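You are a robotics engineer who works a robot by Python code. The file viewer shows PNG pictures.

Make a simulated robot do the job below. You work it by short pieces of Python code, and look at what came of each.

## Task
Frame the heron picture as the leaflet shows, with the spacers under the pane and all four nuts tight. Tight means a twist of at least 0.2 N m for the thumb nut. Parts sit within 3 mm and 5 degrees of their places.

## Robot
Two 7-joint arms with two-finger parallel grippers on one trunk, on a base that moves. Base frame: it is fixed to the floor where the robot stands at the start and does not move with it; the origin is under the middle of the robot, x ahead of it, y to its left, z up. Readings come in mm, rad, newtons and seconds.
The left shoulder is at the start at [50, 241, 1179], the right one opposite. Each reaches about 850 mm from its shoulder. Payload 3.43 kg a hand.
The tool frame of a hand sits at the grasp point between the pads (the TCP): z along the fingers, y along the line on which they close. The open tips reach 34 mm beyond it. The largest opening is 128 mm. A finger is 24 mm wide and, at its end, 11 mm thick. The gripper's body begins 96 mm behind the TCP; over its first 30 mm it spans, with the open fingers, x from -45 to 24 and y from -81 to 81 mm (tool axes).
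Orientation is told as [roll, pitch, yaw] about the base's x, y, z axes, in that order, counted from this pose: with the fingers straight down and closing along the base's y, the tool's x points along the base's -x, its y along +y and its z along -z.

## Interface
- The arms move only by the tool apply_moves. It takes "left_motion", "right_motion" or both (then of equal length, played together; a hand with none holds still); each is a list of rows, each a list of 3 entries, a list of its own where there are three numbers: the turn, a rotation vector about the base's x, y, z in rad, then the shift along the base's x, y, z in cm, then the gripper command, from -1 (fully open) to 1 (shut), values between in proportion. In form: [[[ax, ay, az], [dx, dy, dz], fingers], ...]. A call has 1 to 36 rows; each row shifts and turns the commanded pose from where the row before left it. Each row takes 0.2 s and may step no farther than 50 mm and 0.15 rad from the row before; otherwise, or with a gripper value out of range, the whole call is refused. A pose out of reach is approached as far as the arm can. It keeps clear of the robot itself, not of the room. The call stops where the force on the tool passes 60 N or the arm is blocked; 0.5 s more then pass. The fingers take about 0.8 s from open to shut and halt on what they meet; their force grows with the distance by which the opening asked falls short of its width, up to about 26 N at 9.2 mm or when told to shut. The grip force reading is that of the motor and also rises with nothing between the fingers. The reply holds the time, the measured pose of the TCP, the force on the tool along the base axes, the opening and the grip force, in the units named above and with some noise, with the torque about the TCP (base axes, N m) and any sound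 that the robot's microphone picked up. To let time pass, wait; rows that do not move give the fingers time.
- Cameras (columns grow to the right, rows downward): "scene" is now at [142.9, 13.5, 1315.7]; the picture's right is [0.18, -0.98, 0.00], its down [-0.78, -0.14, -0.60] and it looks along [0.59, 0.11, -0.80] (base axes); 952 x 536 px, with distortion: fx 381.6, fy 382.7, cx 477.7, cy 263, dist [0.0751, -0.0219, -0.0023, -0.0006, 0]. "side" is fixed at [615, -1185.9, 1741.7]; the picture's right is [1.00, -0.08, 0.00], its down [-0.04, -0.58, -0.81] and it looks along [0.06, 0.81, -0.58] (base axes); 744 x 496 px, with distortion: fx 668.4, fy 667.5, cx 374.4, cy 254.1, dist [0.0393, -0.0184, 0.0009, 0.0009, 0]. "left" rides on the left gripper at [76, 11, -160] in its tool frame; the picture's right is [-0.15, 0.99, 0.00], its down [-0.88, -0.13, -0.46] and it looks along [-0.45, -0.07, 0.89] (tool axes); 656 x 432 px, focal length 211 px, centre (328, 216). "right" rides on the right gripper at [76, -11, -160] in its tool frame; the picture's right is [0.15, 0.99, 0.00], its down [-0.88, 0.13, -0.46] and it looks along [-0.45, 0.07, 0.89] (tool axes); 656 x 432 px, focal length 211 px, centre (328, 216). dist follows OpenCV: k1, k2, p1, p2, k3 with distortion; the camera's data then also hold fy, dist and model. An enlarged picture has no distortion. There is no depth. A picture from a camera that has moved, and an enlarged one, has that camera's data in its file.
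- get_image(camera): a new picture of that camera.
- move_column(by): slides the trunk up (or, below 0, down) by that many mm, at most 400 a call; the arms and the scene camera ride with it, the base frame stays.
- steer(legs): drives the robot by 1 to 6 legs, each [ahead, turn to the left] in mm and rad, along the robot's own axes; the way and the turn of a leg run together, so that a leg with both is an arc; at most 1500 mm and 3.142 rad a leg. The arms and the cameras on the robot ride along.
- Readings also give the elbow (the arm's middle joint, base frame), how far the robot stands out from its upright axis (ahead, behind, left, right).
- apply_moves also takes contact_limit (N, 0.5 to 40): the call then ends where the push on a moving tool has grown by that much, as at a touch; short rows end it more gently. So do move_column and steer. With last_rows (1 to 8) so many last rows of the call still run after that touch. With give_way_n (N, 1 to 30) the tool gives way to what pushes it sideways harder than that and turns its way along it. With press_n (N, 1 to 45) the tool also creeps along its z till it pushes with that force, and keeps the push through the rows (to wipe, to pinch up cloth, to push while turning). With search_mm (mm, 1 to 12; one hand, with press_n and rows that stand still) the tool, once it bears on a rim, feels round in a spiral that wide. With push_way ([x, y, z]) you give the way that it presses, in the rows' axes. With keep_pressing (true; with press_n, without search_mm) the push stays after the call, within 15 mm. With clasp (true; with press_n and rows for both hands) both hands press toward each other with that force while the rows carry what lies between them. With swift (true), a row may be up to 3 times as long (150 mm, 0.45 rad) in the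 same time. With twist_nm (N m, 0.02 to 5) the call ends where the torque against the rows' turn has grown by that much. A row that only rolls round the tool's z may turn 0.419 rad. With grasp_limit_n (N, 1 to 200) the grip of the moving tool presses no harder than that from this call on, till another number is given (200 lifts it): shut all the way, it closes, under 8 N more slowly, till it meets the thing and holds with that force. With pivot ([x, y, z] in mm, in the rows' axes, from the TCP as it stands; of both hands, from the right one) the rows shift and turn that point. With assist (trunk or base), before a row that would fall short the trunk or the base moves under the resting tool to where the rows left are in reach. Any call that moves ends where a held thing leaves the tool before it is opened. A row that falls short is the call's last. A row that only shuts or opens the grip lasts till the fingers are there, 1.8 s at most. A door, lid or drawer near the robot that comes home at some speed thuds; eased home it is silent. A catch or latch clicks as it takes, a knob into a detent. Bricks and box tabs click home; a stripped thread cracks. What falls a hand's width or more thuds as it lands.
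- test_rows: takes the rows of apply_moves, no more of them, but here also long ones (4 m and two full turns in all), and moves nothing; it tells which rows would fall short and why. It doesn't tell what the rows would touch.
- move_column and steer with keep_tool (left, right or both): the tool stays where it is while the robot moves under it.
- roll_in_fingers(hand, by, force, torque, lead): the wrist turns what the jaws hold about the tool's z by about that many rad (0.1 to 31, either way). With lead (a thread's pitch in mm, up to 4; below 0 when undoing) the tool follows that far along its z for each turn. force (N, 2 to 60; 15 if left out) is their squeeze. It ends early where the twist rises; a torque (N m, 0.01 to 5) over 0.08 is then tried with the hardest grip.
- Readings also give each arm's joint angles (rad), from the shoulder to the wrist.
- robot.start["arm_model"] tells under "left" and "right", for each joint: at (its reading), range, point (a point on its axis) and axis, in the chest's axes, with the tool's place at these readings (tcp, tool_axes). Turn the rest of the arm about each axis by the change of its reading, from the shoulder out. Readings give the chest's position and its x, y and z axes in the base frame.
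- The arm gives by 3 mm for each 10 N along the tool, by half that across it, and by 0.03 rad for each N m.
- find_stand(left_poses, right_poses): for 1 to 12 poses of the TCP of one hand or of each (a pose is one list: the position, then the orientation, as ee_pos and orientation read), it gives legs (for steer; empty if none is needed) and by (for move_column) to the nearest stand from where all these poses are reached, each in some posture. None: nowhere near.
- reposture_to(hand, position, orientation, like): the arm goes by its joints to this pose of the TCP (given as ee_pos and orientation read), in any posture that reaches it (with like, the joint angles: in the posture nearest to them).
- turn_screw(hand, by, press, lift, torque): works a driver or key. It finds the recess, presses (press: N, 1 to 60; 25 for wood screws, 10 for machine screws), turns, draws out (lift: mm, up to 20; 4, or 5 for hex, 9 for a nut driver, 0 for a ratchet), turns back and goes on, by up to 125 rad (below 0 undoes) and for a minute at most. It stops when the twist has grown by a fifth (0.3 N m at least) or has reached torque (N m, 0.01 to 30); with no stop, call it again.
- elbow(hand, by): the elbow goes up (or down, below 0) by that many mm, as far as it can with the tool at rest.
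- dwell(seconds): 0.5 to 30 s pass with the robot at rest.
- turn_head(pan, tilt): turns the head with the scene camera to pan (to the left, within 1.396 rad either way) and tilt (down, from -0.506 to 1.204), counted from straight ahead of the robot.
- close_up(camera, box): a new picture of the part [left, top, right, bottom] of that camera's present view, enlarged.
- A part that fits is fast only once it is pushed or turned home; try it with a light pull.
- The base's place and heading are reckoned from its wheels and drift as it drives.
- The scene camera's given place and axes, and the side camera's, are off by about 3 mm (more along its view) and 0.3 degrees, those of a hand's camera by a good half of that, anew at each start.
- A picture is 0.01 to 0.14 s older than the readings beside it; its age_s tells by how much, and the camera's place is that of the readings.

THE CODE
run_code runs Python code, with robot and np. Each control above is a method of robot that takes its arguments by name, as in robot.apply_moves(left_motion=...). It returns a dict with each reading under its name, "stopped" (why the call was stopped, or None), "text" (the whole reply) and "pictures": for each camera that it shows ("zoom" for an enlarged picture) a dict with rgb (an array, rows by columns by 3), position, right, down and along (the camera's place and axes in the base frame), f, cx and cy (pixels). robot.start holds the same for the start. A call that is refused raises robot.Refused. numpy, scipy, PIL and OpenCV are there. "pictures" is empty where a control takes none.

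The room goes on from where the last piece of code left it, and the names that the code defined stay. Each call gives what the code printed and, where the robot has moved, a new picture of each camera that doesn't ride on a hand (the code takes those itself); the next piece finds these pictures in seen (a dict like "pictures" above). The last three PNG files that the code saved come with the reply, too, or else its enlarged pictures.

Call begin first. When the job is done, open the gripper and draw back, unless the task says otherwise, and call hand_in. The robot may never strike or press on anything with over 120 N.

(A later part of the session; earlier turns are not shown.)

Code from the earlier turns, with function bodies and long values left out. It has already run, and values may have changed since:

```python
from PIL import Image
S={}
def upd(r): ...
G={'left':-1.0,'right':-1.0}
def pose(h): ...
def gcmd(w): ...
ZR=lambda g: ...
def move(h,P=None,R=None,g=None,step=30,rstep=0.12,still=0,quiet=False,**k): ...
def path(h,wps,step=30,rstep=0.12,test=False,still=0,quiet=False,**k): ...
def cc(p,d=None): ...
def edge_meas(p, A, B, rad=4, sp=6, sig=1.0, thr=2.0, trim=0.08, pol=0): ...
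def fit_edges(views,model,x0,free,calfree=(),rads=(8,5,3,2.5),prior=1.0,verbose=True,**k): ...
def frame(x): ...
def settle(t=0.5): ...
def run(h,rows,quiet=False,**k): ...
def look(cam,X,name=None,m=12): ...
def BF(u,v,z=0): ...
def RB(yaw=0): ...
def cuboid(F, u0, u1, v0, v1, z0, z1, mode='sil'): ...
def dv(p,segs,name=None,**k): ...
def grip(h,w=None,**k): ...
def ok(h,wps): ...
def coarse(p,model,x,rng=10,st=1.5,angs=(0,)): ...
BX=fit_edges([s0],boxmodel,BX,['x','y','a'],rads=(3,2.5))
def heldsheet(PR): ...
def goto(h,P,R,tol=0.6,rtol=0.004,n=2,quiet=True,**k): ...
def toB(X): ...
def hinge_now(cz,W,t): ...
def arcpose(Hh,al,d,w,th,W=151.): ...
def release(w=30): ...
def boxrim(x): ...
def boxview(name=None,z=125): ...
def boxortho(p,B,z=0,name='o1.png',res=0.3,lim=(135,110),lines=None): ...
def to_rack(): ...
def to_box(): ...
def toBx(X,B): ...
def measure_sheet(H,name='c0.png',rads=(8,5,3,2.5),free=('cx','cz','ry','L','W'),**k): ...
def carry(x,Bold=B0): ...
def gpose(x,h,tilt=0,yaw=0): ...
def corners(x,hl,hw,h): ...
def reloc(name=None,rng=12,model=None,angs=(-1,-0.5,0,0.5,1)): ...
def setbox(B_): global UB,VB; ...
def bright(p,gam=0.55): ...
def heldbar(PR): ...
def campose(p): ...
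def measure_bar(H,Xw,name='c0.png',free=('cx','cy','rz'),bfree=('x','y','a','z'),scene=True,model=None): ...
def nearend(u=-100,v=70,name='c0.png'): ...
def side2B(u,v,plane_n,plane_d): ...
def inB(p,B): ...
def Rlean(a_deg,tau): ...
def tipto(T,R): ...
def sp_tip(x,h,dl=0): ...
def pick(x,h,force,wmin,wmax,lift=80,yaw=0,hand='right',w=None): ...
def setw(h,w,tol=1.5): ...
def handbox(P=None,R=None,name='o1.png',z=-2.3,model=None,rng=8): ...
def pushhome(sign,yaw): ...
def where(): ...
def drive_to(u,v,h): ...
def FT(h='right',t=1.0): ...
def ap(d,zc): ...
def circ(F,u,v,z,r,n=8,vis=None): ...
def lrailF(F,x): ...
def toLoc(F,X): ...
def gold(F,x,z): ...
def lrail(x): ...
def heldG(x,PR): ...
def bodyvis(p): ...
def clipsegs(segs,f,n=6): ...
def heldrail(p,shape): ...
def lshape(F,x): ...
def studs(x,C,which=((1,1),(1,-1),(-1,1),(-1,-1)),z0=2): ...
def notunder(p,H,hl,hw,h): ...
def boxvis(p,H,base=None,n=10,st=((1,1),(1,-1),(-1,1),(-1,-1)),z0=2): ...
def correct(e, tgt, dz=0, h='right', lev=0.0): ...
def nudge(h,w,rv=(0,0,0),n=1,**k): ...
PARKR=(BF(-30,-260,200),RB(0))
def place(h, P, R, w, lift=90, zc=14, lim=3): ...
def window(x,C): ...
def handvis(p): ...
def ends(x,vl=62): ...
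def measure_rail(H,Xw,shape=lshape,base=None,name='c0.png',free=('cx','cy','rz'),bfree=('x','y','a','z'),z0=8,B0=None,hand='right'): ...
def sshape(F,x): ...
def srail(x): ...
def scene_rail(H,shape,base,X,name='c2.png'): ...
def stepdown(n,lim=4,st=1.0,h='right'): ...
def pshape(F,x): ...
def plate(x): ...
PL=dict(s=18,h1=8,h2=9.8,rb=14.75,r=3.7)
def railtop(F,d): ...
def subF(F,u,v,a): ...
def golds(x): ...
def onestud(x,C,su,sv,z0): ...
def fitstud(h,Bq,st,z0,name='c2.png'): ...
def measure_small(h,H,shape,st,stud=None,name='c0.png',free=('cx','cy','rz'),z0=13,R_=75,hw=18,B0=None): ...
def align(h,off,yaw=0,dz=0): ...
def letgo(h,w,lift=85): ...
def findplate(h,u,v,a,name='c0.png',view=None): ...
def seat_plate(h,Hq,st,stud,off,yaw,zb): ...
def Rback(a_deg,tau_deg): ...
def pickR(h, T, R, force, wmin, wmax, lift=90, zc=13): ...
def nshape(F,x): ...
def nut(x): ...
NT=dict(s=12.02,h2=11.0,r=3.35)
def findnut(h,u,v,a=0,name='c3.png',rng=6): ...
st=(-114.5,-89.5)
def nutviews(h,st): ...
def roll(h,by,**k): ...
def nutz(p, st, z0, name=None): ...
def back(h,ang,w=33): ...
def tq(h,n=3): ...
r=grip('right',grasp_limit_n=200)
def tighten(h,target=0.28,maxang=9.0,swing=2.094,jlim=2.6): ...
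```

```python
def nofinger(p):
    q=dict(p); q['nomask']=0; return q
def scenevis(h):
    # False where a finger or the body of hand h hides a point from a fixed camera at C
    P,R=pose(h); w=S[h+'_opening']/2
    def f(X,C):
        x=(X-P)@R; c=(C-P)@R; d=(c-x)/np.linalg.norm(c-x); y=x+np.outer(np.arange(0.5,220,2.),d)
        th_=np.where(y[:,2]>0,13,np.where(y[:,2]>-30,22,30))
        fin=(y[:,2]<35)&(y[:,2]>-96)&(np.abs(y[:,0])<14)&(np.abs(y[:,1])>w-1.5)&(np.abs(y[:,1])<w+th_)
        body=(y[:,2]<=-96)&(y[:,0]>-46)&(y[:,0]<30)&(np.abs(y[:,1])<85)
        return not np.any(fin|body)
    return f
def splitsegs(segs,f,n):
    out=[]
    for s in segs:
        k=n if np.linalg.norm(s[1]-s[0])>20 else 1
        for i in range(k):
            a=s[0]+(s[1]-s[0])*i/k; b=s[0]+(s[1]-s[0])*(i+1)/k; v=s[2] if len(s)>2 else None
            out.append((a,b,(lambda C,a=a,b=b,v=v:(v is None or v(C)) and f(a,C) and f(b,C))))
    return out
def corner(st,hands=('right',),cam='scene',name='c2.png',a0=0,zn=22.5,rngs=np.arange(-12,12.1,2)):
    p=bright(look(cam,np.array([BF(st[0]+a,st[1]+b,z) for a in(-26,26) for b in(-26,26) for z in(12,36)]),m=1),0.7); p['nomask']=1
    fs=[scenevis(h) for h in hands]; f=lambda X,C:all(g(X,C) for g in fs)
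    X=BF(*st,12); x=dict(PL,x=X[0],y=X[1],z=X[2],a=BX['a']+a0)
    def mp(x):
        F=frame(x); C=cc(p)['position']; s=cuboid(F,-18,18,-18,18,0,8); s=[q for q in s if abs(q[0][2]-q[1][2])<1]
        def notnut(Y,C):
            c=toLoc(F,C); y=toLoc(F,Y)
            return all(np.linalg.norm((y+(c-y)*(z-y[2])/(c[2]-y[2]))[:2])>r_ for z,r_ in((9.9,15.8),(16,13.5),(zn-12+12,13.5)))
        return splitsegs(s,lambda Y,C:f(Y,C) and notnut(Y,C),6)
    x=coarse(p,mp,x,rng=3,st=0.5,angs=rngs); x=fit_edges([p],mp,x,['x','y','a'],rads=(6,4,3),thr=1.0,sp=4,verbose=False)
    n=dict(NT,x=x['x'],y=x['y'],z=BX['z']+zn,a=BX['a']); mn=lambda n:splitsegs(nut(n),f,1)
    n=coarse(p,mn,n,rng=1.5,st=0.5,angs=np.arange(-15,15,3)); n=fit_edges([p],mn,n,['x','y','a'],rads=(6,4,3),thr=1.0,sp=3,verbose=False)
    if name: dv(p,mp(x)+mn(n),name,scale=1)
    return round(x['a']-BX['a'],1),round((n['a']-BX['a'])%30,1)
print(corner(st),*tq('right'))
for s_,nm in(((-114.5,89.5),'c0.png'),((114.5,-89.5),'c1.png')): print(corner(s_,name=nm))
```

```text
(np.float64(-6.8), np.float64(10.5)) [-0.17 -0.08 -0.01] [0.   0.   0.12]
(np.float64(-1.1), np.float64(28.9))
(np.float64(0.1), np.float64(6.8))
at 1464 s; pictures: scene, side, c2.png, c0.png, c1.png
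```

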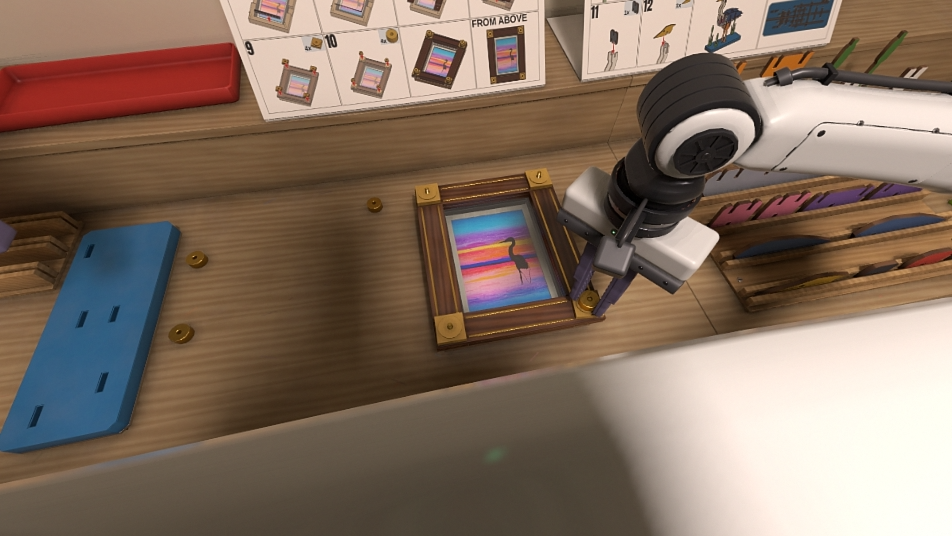

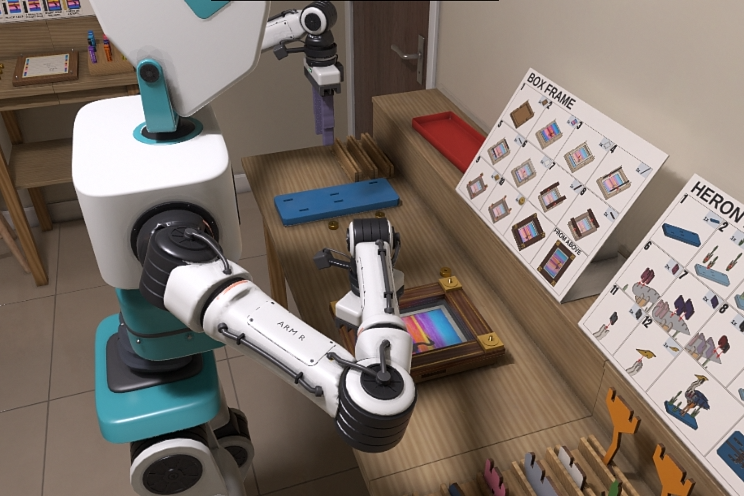

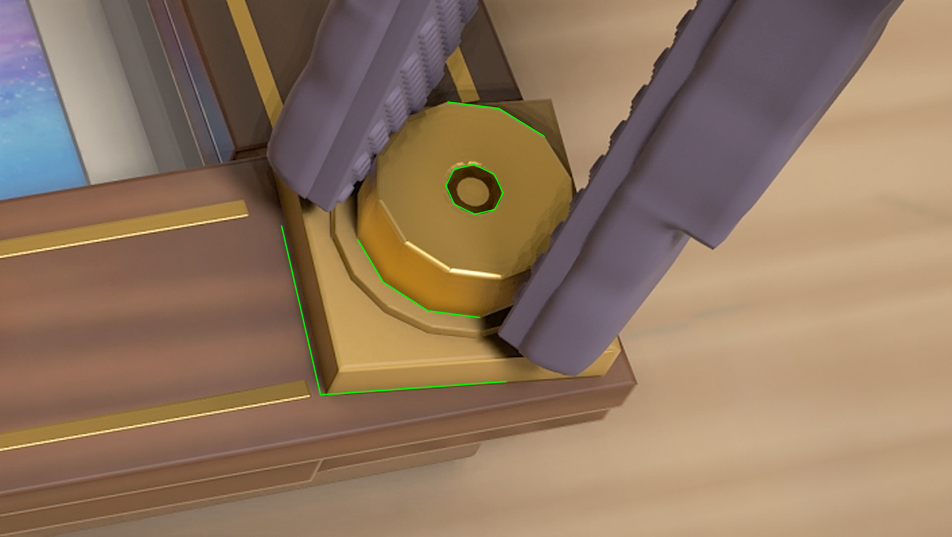

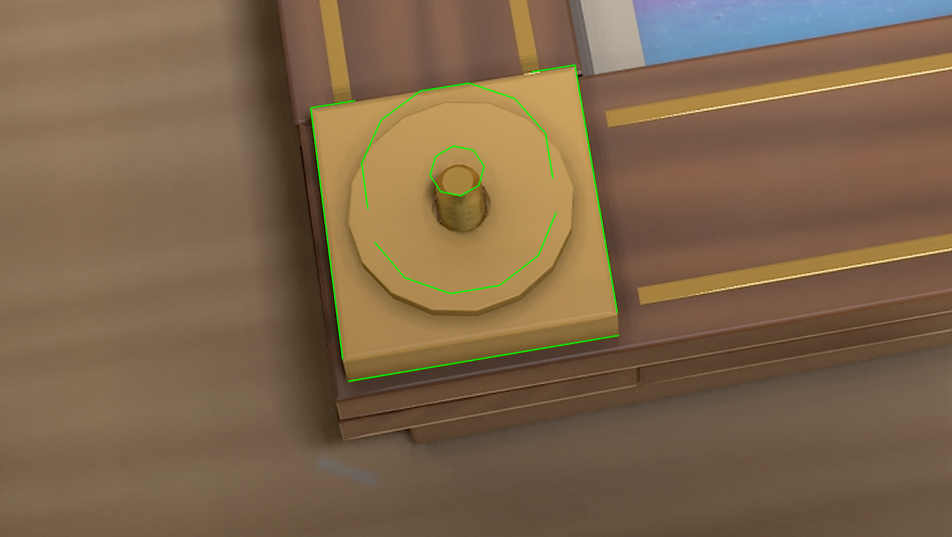

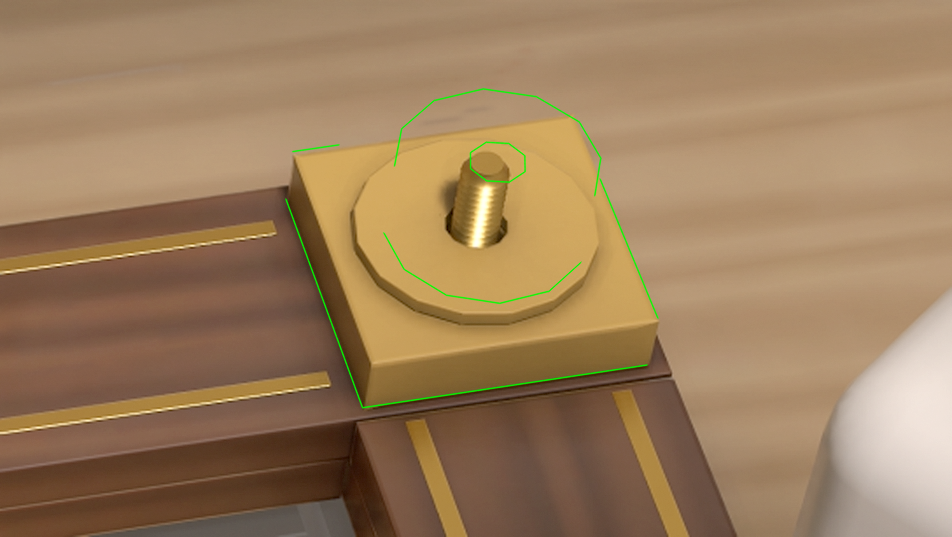

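```python
def yawB(h): return np.degrees(np.arctan2(-pose(h)[1][1,0],-pose(h)[1][0,0]))-BX['a']
print(yawB('right'))
tgt=10.5
if back('right',np.radians(tgt-yawB('right'))):
    nudge('right',[0,0,-1.5],n=3,contact_limit=3,quiet=True); print(*tq('right',2),toB(pose('right')[0]))
    grip('right',grasp_limit_n=200,quiet=True); print(yawB('right'),S['right_opening'],*tq('right',2),corner(st,a0=-7))
    for i in range(6):
        r=run('right',[[[0,0,-0.1],[0,0,0],G['right']]],quiet=True); t0=r['right_wrist_torque'][2]; f,t_=tq('right',1)
        print(round(yawB('right'),1),'T',t0,t_[2],'F',f,'open',S['right_opening'],corner(st,a0=-7))
        if t0>0.33: break
Pn,Rn=pose('right'); zp=bright(look('right',np.array([Pn+Rn@[a,b,34] for a in(-22,26) for b in(-24,24)]),m=3),0.7); Image.fromarray(zp['rgb']).save('c1.png')
```

```text
-53.36830669483501
[ 0.18  0.2  -0.04] [-0.    0.01  0.01] [-115.71  -88.69   61.3 ]
10.631079021277941 23.4 [-0.01 -0.48  0.02] [-0.03 -0.04  0.  ] (np.float64(-6.7), np.float64(10.9))
4.9 T 0.05 0.0 F [ 0.08 -0.08 -0.55] open 22.2 (np.float64(-6.7), np.float64(10.9))
-0.6 T 0.38 0.26999999999999996 F [ 0.06 -0.54 -0.06] open 22.2 (np.float64(-6.9), np.float64(10.4))
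at 1473 s; pictures: scene, side, c2.png, c1.png
```

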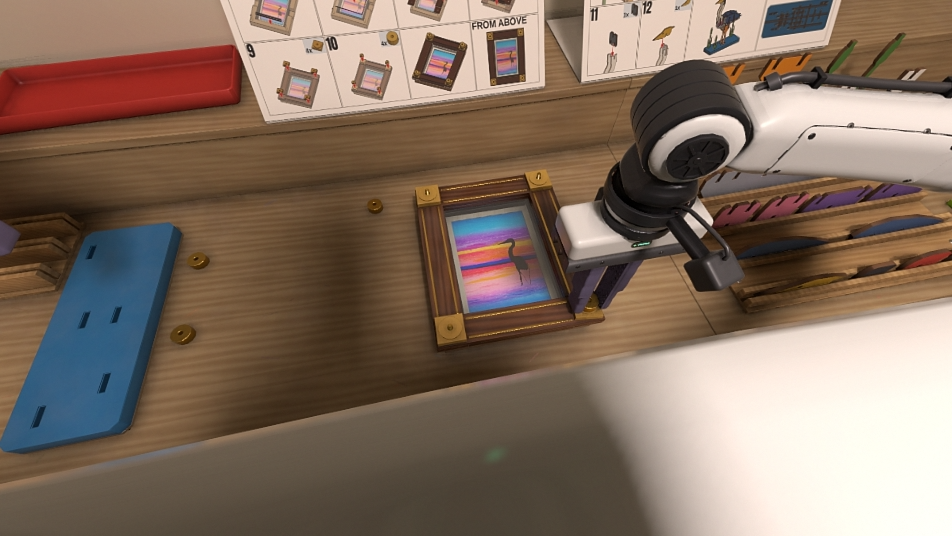

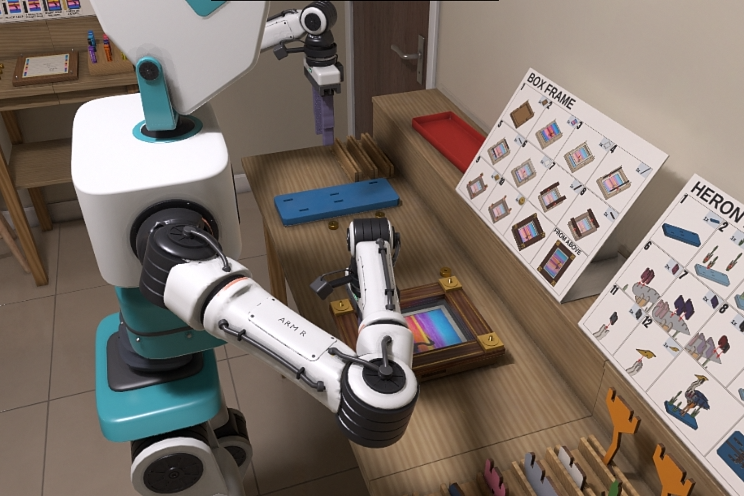

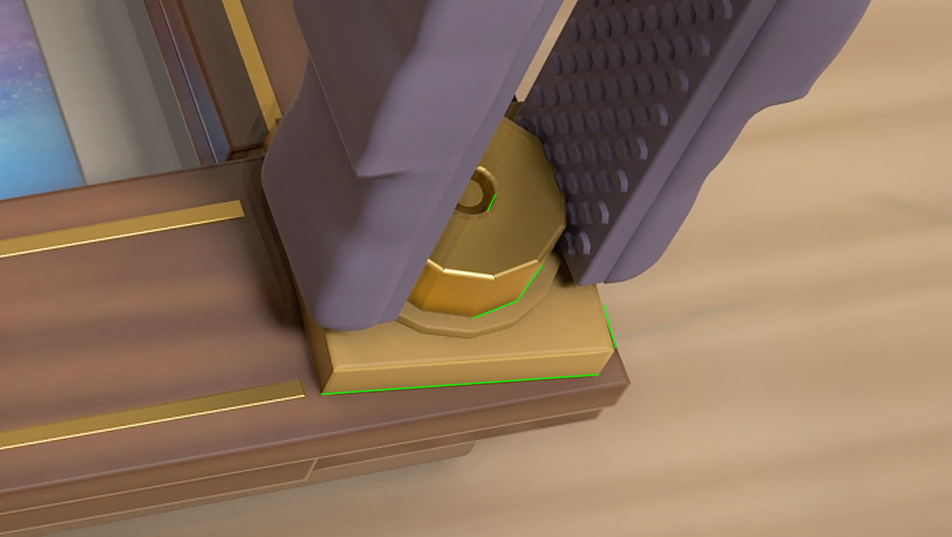

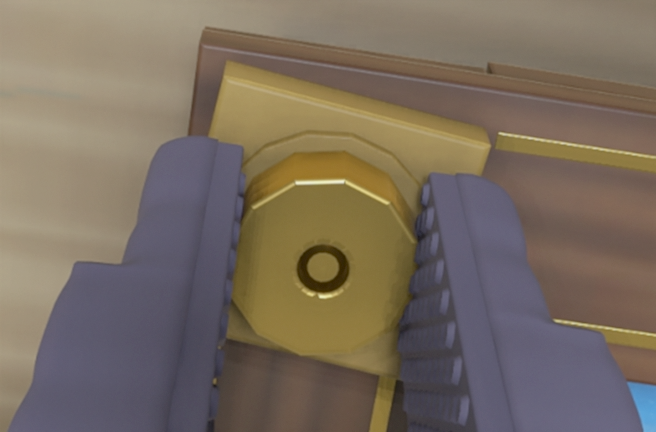

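```python
def gapview(name):
    s3=bright(look('scene',np.array([BF(-134.5+a,89.5+b,z) for a in(-4,10) for b in(-35,25) for z in(0,14)]),m=1),0.7); Image.fromarray(s3['rgb']).save(name)
gapview('c0.png')
for i in range(8):
    r=run('right',[[[0,0,0.1],[0,0,0],G['right']]],quiet=True); t0=r['right_wrist_torque'][2]; f,t_=tq('right',1)
    print(round(yawB('right'),1),'T',t0,t_[2],'F',f,'open',S['right_opening'],corner(st,a0=-4))
gapview('c1.png')
```

```text
4.4 T -0.35 -0.19999999999999998 F [0.21 0.6  0.24] open 22.5 (np.float64(-6.6), np.float64(10.8))
10.1 T -0.4 -0.15999999999999998 F [ 0.02  0.33 -0.1 ] open 22.5 (np.float64(-6.3), np.float64(16.6))
16.0 T -0.34 -0.16999999999999998 F [-0.33  0.09  0.29] open 22.5 (np.float64(-6.1), np.float64(22.9))
Traceback (most recent call last):
  File "code190", line 6, in <module>
    print(round(yawB('right'),1),'T',t0,t_[2],'F',f,'open',S['right_opening'],corner(st,a0=-4))
                                                                              ~~~~~~^^^^^^^^^^
  File "code188", line 33, in corner
    n=coarse(p,mn,n,rng=1.5,st=0.5,angs=np.arange(-15,15,3)); n=fit_edges([p],mn,n,['x','y','a'],rads=(6,4,3),thr=1.0,sp=3,verbose=False)
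  File "code40", line 11, in coarse
    X=np.concatenate(X); N=np.concatenate(N); H,W=p['rgb'].shape[:2]
ValueError: need at least one array to concatenate
at 1478 s; pictures: scene, side, c0.png, c2.png
```

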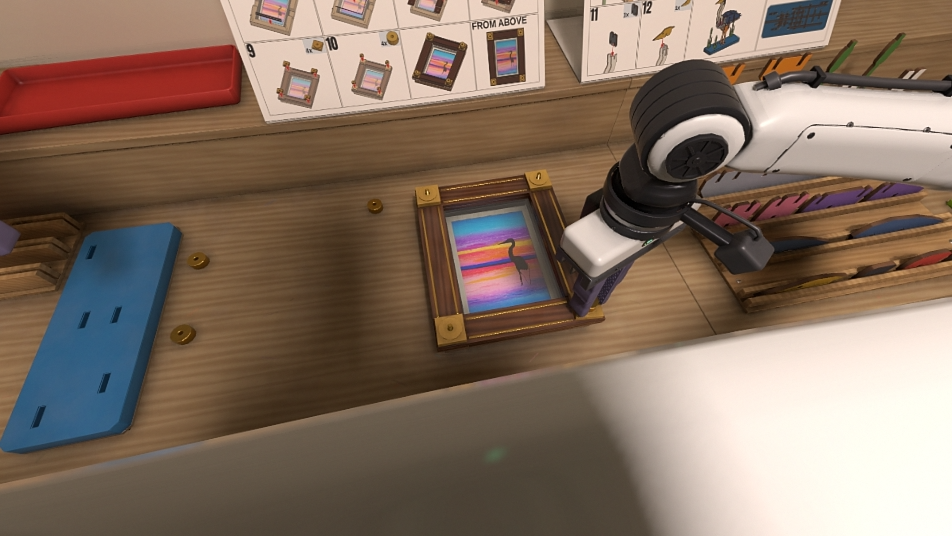

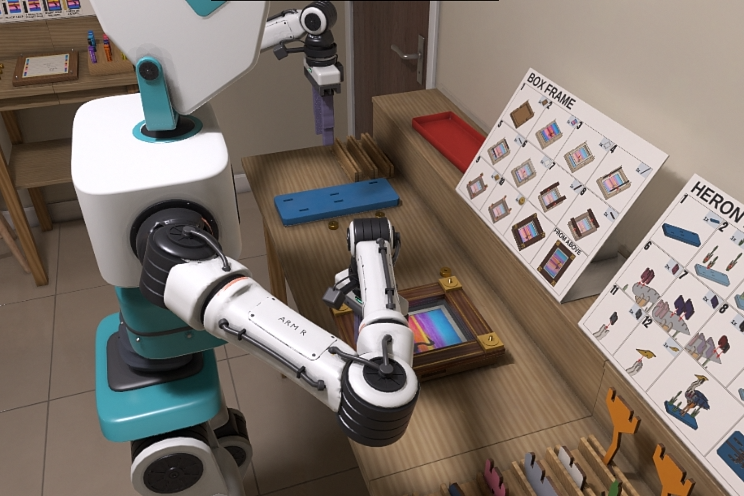

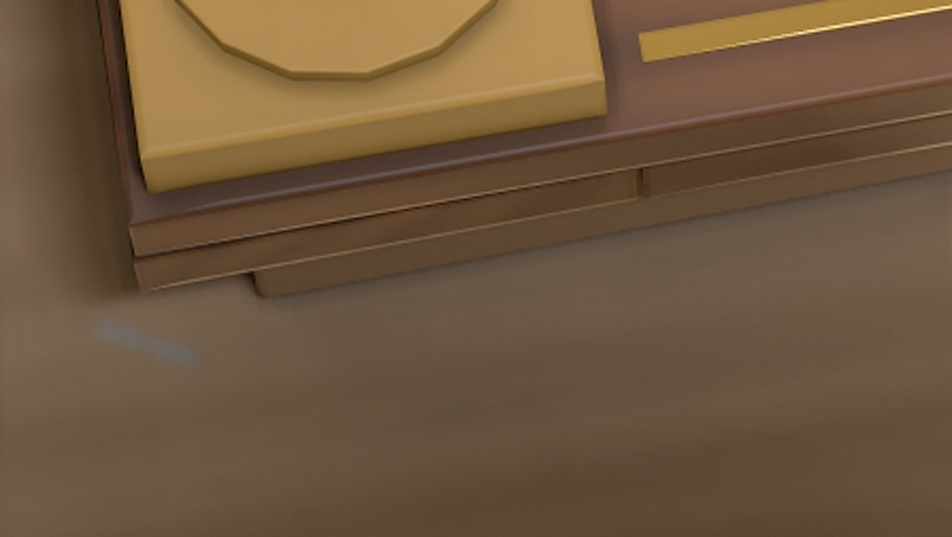

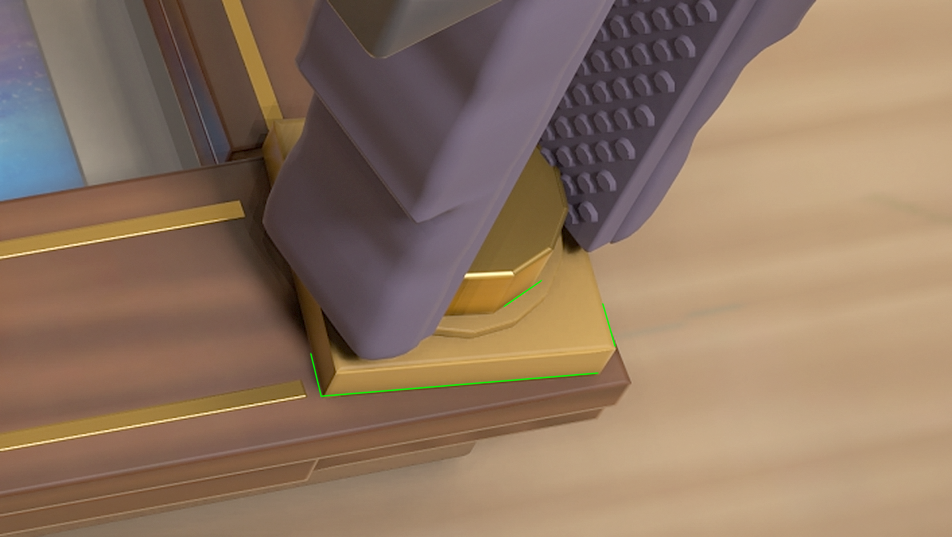

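```python
log=[]
for i in range(22):
    r=run('right',[[[0,0,0.14],[0,0,0.1*0.14/6.283],G['right']]],quiet=True); t0=r['right_wrist_torque'][2]
    log.append((round(float(yawB('right')),0),t0))
    if r['stopped'] or (len(log)>3 and max(abs(l[1]) for l in log[-4:])<0.085): break
print(log); print(*tq('right',1),S['right_opening'],S['right_joint angles'],toB(S['right_elbow']))
def cornerp(st,**k):
    try: return corner(st,**k)
    except Exception as ex: return repr(ex)
print(cornerp(st,a0=-3))
Pn,Rn=pose('right'); zp=bright(look('right',np.array([Pn+Rn@[a,b,34] for a in(-26,30) for b in(-28,28)]),m=3),0.7); Image.fromarray(zp['rgb']).save('c1.png')
```

```text
[(29.0, -0.3), (37.0, -0.3), (46.0, -0.27), (54.0, -0.24), (62.0, -0.17), (70.0, -0.19), (78.0, -0.16), (86.0, -0.17), (94.0, -0.19), (102.0, -0.16), (110.0, -0.11), (118.0, -0.11), (126.0, -0.12), (134.0, -0.06), (142.0, -0.08), (150.0, -0.06), (158.0, -0.08)]
[-0.35 -0.1   0.15] [-0.01 -0.03  0.01] 22.5 [1.337, 0.969, -1.477, 2.328, 1.403, -1.592, -1.415] [-202.19 -378.27  295.6 ]
(np.float64(-4.4), np.float64(11.4))
at 1487 s; pictures: scene, side, c2.png, c1.png
```

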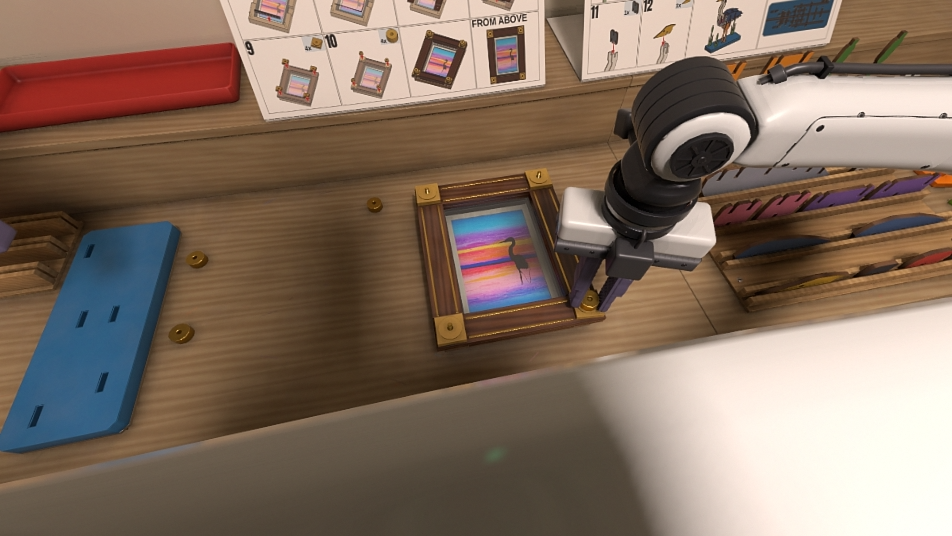

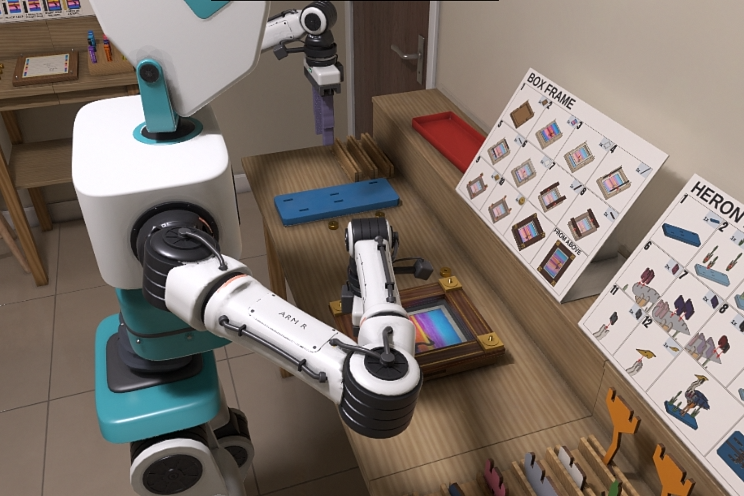

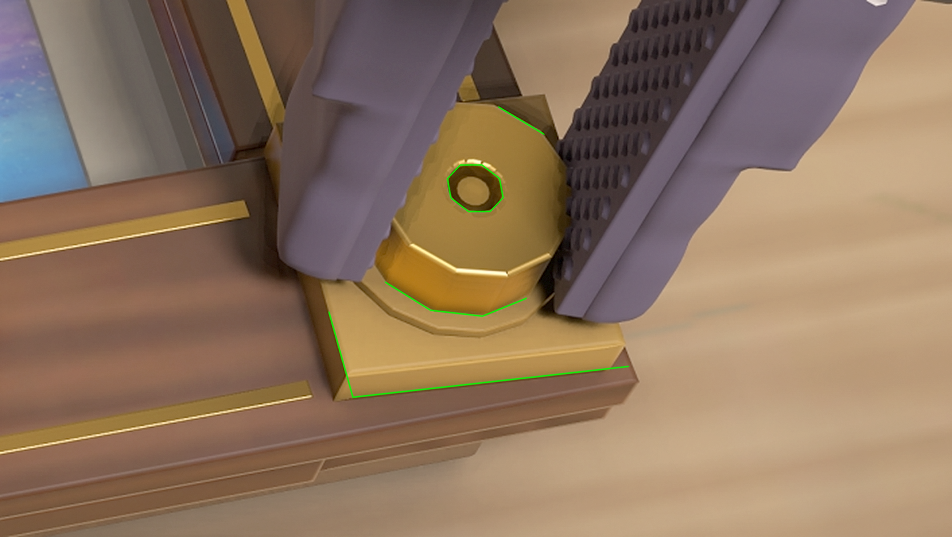

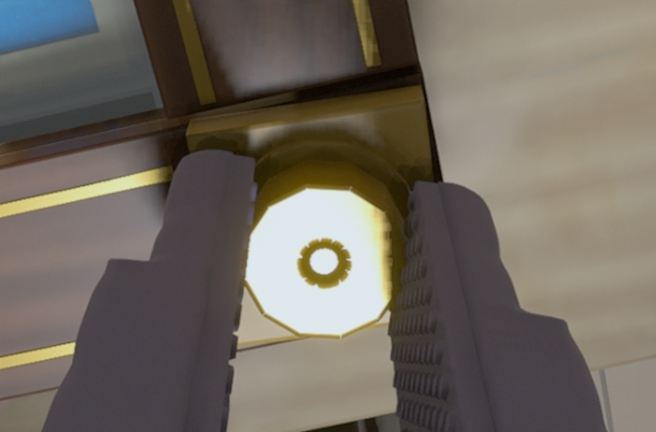

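```python
def spin(h,deg,st=0.14,**k):
    a=np.radians(deg); n=max(1,int(np.ceil(abs(a)/st))); return run(h,[[[0,0,a/n],[0,0,0.1*a/n/6.283],G[h]]]*n,quiet=True,**k)
spin('right',45); settle(); y=yawB('right')%360; print(y)
if back('right',np.radians(176-y),w=48):
    r=nudge('right',[0,0,-10],n=10,contact_limit=3,quiet=True); print(*tq('right',1),toB(pose('right')[0]))
    if not r['stopped']:
        grip('right',grasp_limit_n=10,quiet=True); settle(1.0); print(S['right_opening'],*tq('right',1))
        if 33<S['right_opening']<38:
            run('right',[[[0,0,np.radians(5.8)/3],[0,0,0],G['right']]]*3,quiet=True); print(*tq('right',1),yawB('right')%360)
        setw('right',48); nudge('right',[0,0,10],n=4,quiet=True); settle()
print(cornerp(st,a0=1),toB(pose('right')[0]))
Pn,Rn=pose('right'); zp=bright(look('right',np.array([Pn+Rn@[a,b,34] for a in(-26,30) for b in(-28,28)]),m=3),0.7); Image.fromarray(zp['rgb']).save('c1.png')
```

```text
203.27010706356447
[-0.1   0.17 -0.2 ] [-0.05  0.01  0.03] [-117.08  -89.73   51.5 ]
35.3 [-0.12 -0.06 -0.15] [-0.04 -0.04  0.01]
[-0.05 -0.03 -0.08] [-0.03 -0.04  0.01] 181.66959818713246
(np.float64(1.9), np.float64(28.3)) [-116.04  -89.42   60.6 ]
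at 1501 s; pictures: scene, side, c2.png, c1.png
```

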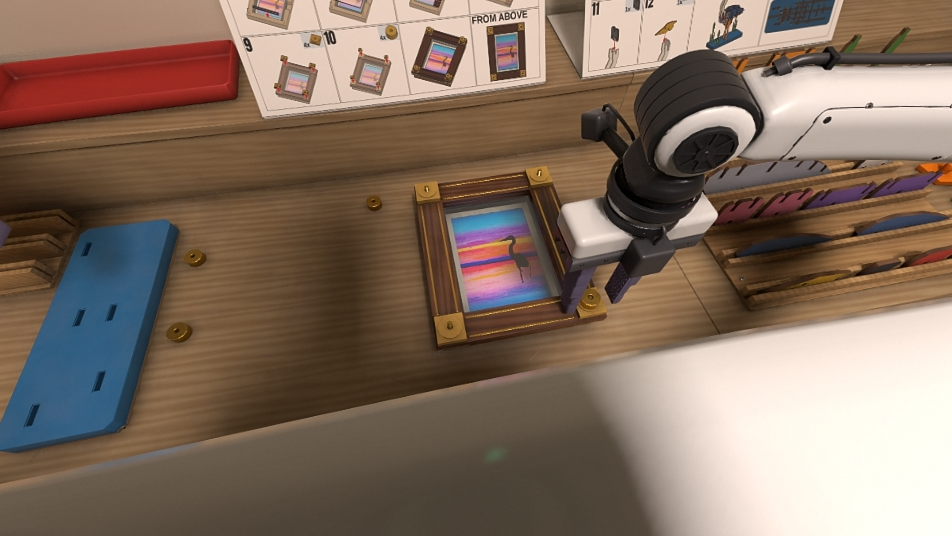

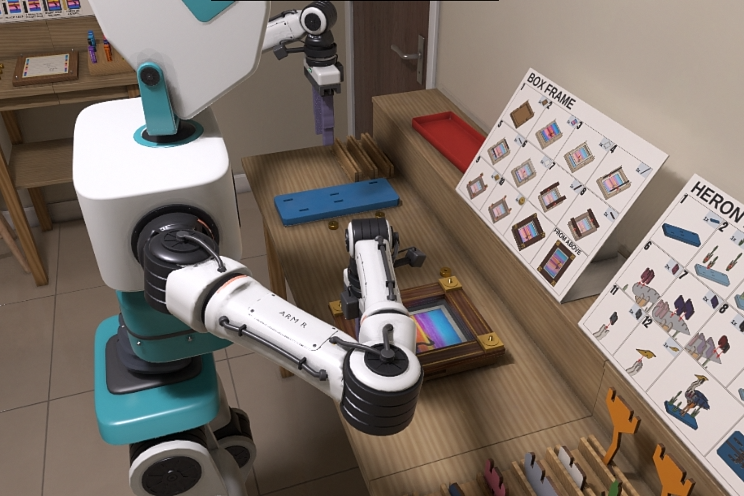

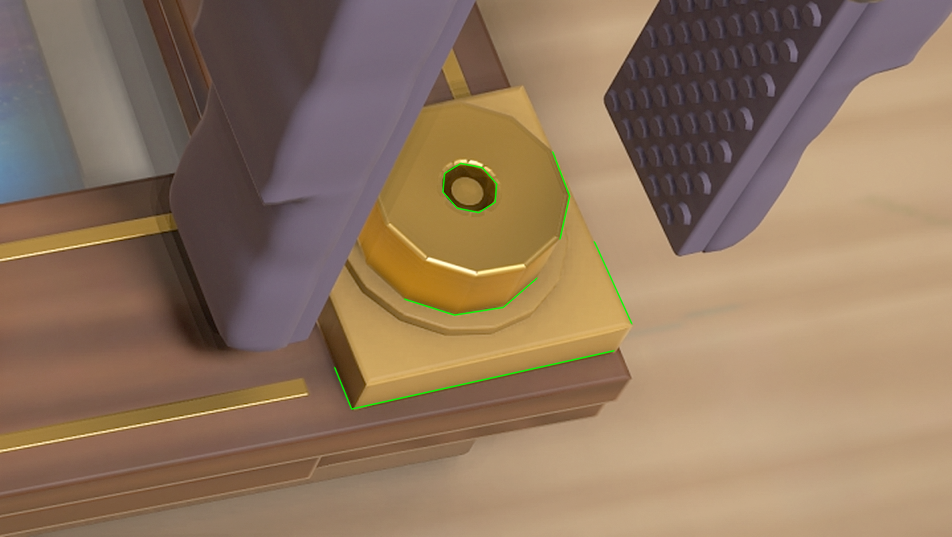

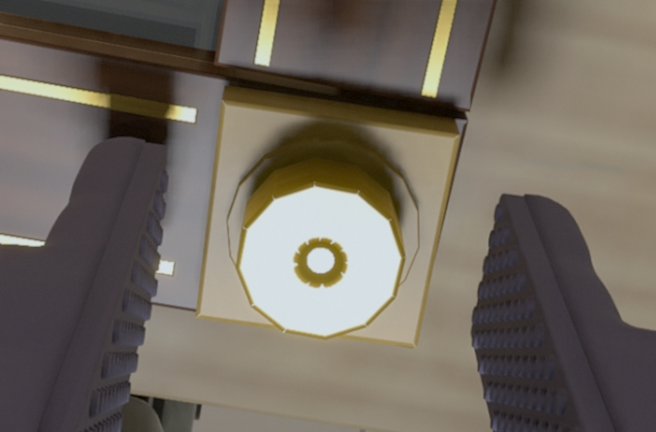

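```python
def tighten(h,target=0.34,maxdeg=330,swing=120,jlim=2.45):
    tot=0; log=[]; sg=1 if h=='right' else -1; last=0; hi=0
    while tot<maxdeg:
        if sg*S[h+'_joint angles'][6]>jlim:
            if not back(h,np.radians(swing)): print('back failed'); break
            grip(h,grasp_limit_n=200,quiet=True); log.append('regrip')
        d=24 if last<0.22 else 8
        r=spin(h,-d); tot+=d
        if r['stopped']: break
        last=r[h+'_wrist_torque'][2]; log.append((tot,last))
        hi=hi+1 if last>=target else 0
        if hi>=2 or last>target+0.08: break
    o=S[h+'_opening']; run(h,[ZR(gcmd(34))],quiet=True); setw(h,34); settle()
    print(log); print(toB(pose(h)[0]),o,S[h+'_joint angles'],toB(S[h+'_elbow'])); return log
setw('right',33); spin('right',178.3-yawB('right')%360); grip('right',grasp_limit_n=200,quiet=True); print(S['right_opening'],*tq('right',1))
log=tighten('right'); print(yawB('right'),cornerp(st,a0=0))
Pn,Rn=pose('right'); zp=bright(look('right',np.array([Pn+Rn@[a,b,34] for a in(-26,30) for b in(-28,28)]),m=3),0.7); Image.fromarray(zp['rgb']).save('c1.png')
```

```text
23.6 [ 0.41 -0.14 -0.23] [ 0.09 -0.03  0.01]
[(24, -0.01), (48, 0.01), (72, 0.12), (96, 0.16), (120, -0.11), (144, 0.21), (168, 0.25), (176, 0.1), (200, 0.31), (208, 0.32), (216, 0.39), (224, 0.38)]
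[-116.39  -89.52   59.2 ] 22.4 [1.199, 0.965, -1.323, 2.327, 1.377, -1.662, 2.114] [-209.53 -376.3   271.1 ]
-45.46148912202965 (np.float64(0.3), np.float64(10.8))
at 1516 s; pictures: scene, side, c2.png, c1.png
```

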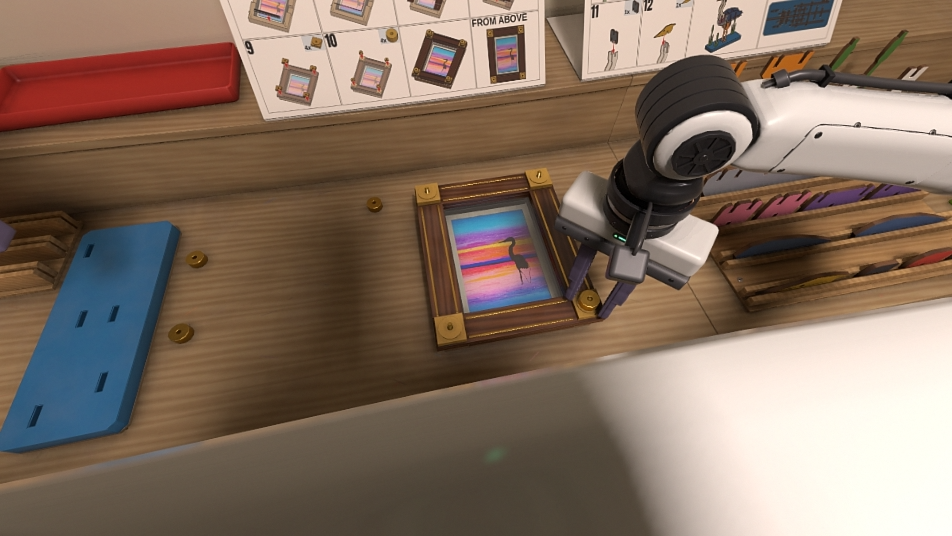

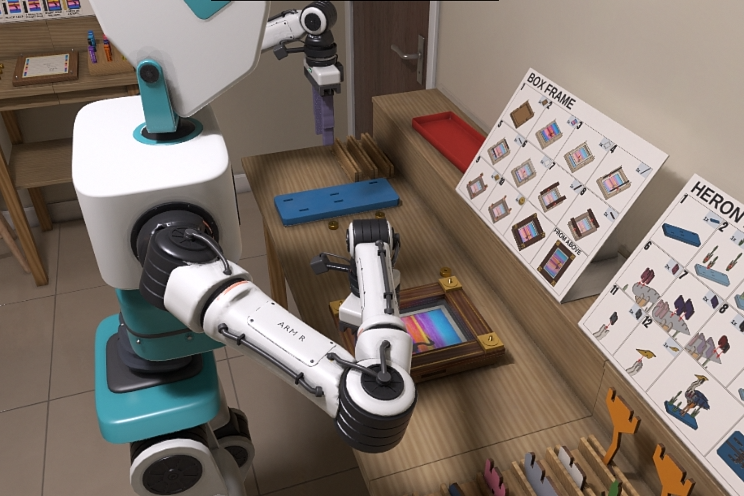

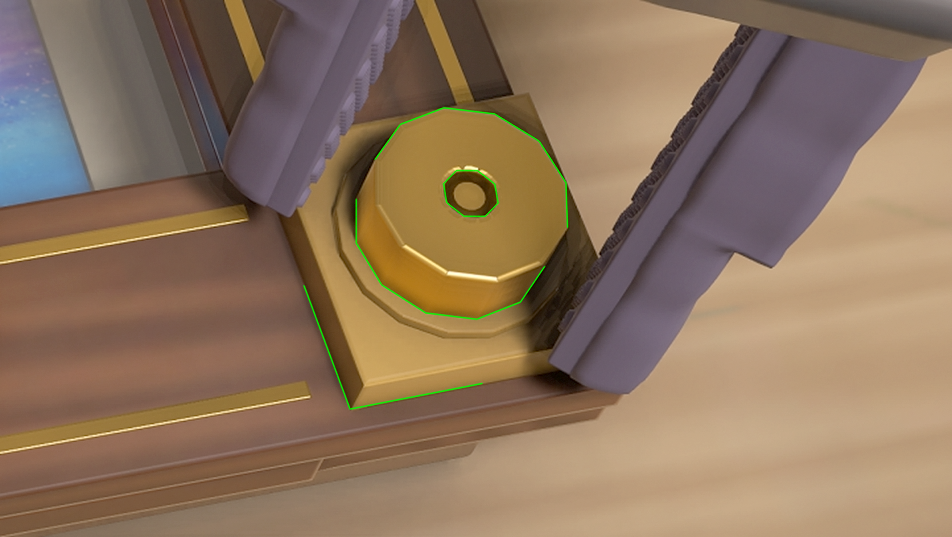

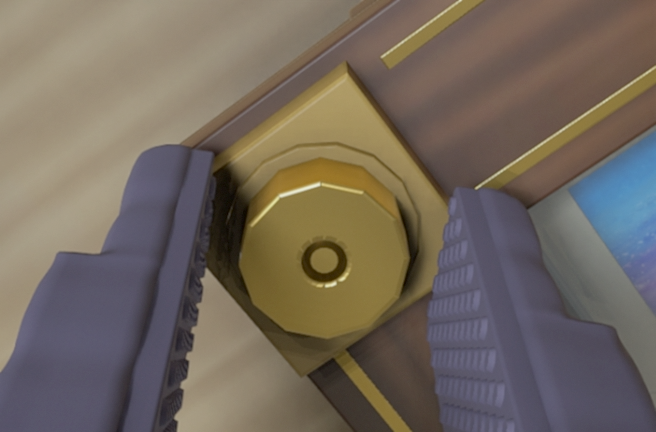

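```python
nudge('right',[0,0,24],n=6,quiet=True); nudge('right',[0,0,50],n=3,quiet=True); settle()
wps=[(BF(0,0,140),RB(0)),(BF(140,177,110),RB(0)),(BF(148,177,62),RB(0))]
if ok('right',wps):
    path('right',wps,step=25,quiet=True); setw('right',40); settle()
    N2=findnut('right',146,177,0,name='c0.png',rng=7); print(toB(S['right_elbow']),S['right_joint angles'])
```

```text
right hand would fall short: row 2, 3 (row 2: the arm would meet the robot's body; short by 11.0 mm and 0.0 rad; no clear posture reaches the last pose from here; it does with the base 100.0 mm ahead and 0.0 to the left; it does with the tool turned by [0.227, -0.122, 0.0] rad about the base axes; with assist the robot looks for a place from which the rows are in reach)
at 1519 s; pictures: scene, side
```

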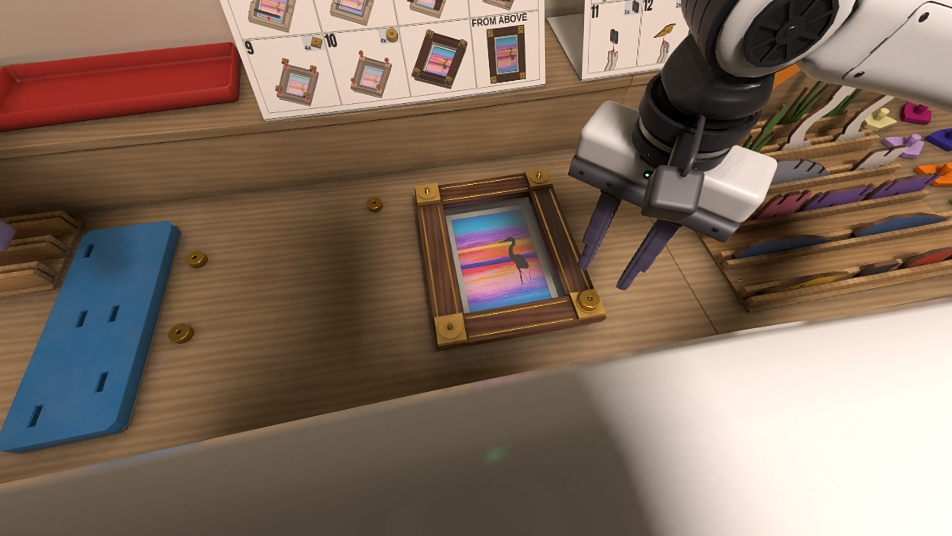

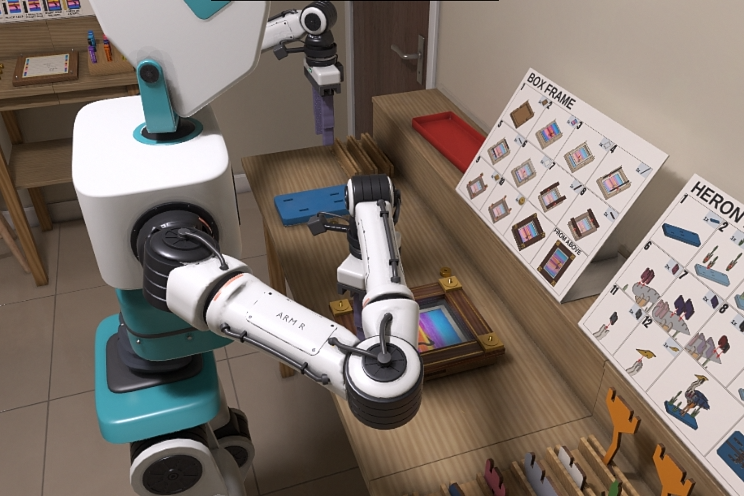

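```python
if ok('right',[PARKR]): move('right',*PARKR,step=25,quiet=True)
wps=[(BF(100,250,140),RB(0)),(BF(140,177,110),RB(0)),(BF(148,177,62),RB(0))]
st=(114.5,89.5); Rh=RB(0)
if ok('left',wps):
    path('left',wps,step=25,quiet=True); setw('left',40); settle()
    N2=findnut('left',146,177,0,name='c0.png',rng=7); print(toB(S['left_elbow']),S['left_joint angles'])
    print(ok('left',[(BF(*st,90),RB(0))]+[(BF(*st,62),RB(np.radians(y))) for y in(0,45,0,-45,-90,-135,-180)]))
```

```text
{'x': np.float64(859.08), 'y': np.float64(-6.06), 'a': np.float64(27.74)} n 237 med [0.3] {}
[149.03 178.49 -28.4 ] 10.468005602662124
[-81.34 374.81 300.  ] [1.408, 0.138, -1.405, 0.922, 1.356, -1.588, 0.775]
True
at 1527 s; pictures: scene, side, c0.png
```

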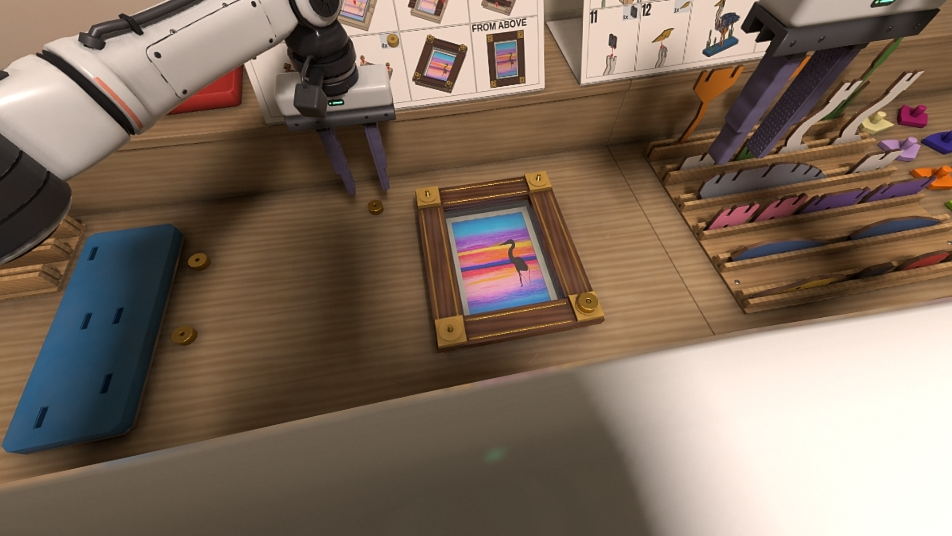

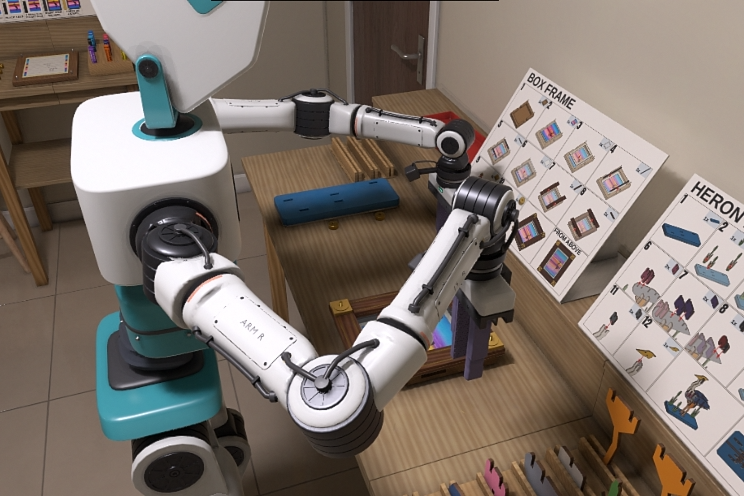

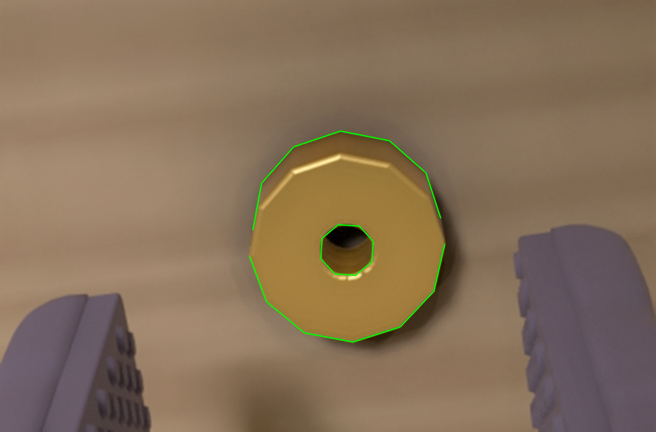

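```python
N2g=dict(N2,a=N2['a']-8)
HOV=(BF(*st,34+7+37)-Rh[:,0]*22,Rh)
if ok('left',[gpose(N2g,30),gpose(N2g,2.5),gpose(N2g,90),(HOV[0]+[0,0,15],Rh),HOV]):
    goto('left',*gpose(N2g,30),n=0,step=15)
    good=pick(N2g,2.5,20,21.5,25.5,lift=88,hand='left'); print(good)
    if good:
        path('left',[(HOV[0]+[0,0,15],Rh),HOV],step=15,quiet=True); r=settle(); print(r['left_opening'],r['left_mean force'],toB(pose('left')[0]),r['left_joint angles'])
        def nutinhand(h):
            Pn,Rn=pose(h); zp=bright(look(h,np.array([Pn+Rn@[a,b,30] for a in(-16,16) for b in(-16,16)]),m=3),0.7); zp['nomask']=1; PR=campose(zp); best=None
            for rz in(-10,0,10):
                mh=lambda x:nshape(heldG(x,PR),x); H=fit_edges([zp],mh,dict(NT,cx=0,cy=0.4,cz=37.5,rx=0,ry=0,rz=rz),['cx','cy','rz'],rads=(18,12,8,5,3),sp=4,thr=1.0,verbose=False)
                sc=sum(np.sum([1 for m_ in edge_meas(zp,s[0],s[1],rad=1.5,sp=3,thr=1.5)]) for s in mh(H) if len(s)<3 or s[2] is None or s[2](cc(zp)['position']))
                if best is None or sc>best[0]: best=(sc,H)
            return best[1]
        Hq,stud,off,yaw,zb=measure_nut('left',nutinhand('left'),nshape,st,free=('cx','cy','rz','cz'),z0=23,hw=12)
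```

```text
tip h 2.5
grip 24.1 17.7 [-0.43, -0.42, -0.12]
lifted 24.1 [-0.29, -0.06, -0.28]
True
24.1 [-0.14, -0.31, -0.69] [135.57  89.65  77.9 ] [1.464, -0.105, -1.44, 0.719, 1.398, -1.583, 0.82]
{'cx': np.float64(-0.92), 'cy': np.float64(0.21), 'rz': np.float64(-8.34), 'cz': np.float64(36.68)} n 257 med [0.56] {}
{'x': np.float64(769.85), 'y': np.float64(-222.42), 'a': np.float64(17.7)} n 464 med [1.04] {}
off [21.46  1.64] z 40.9 yaw 7.9 stud [116.56  88.83]
at 1541 s; pictures: scene, side, c1.png, c2.png, c0.png
```

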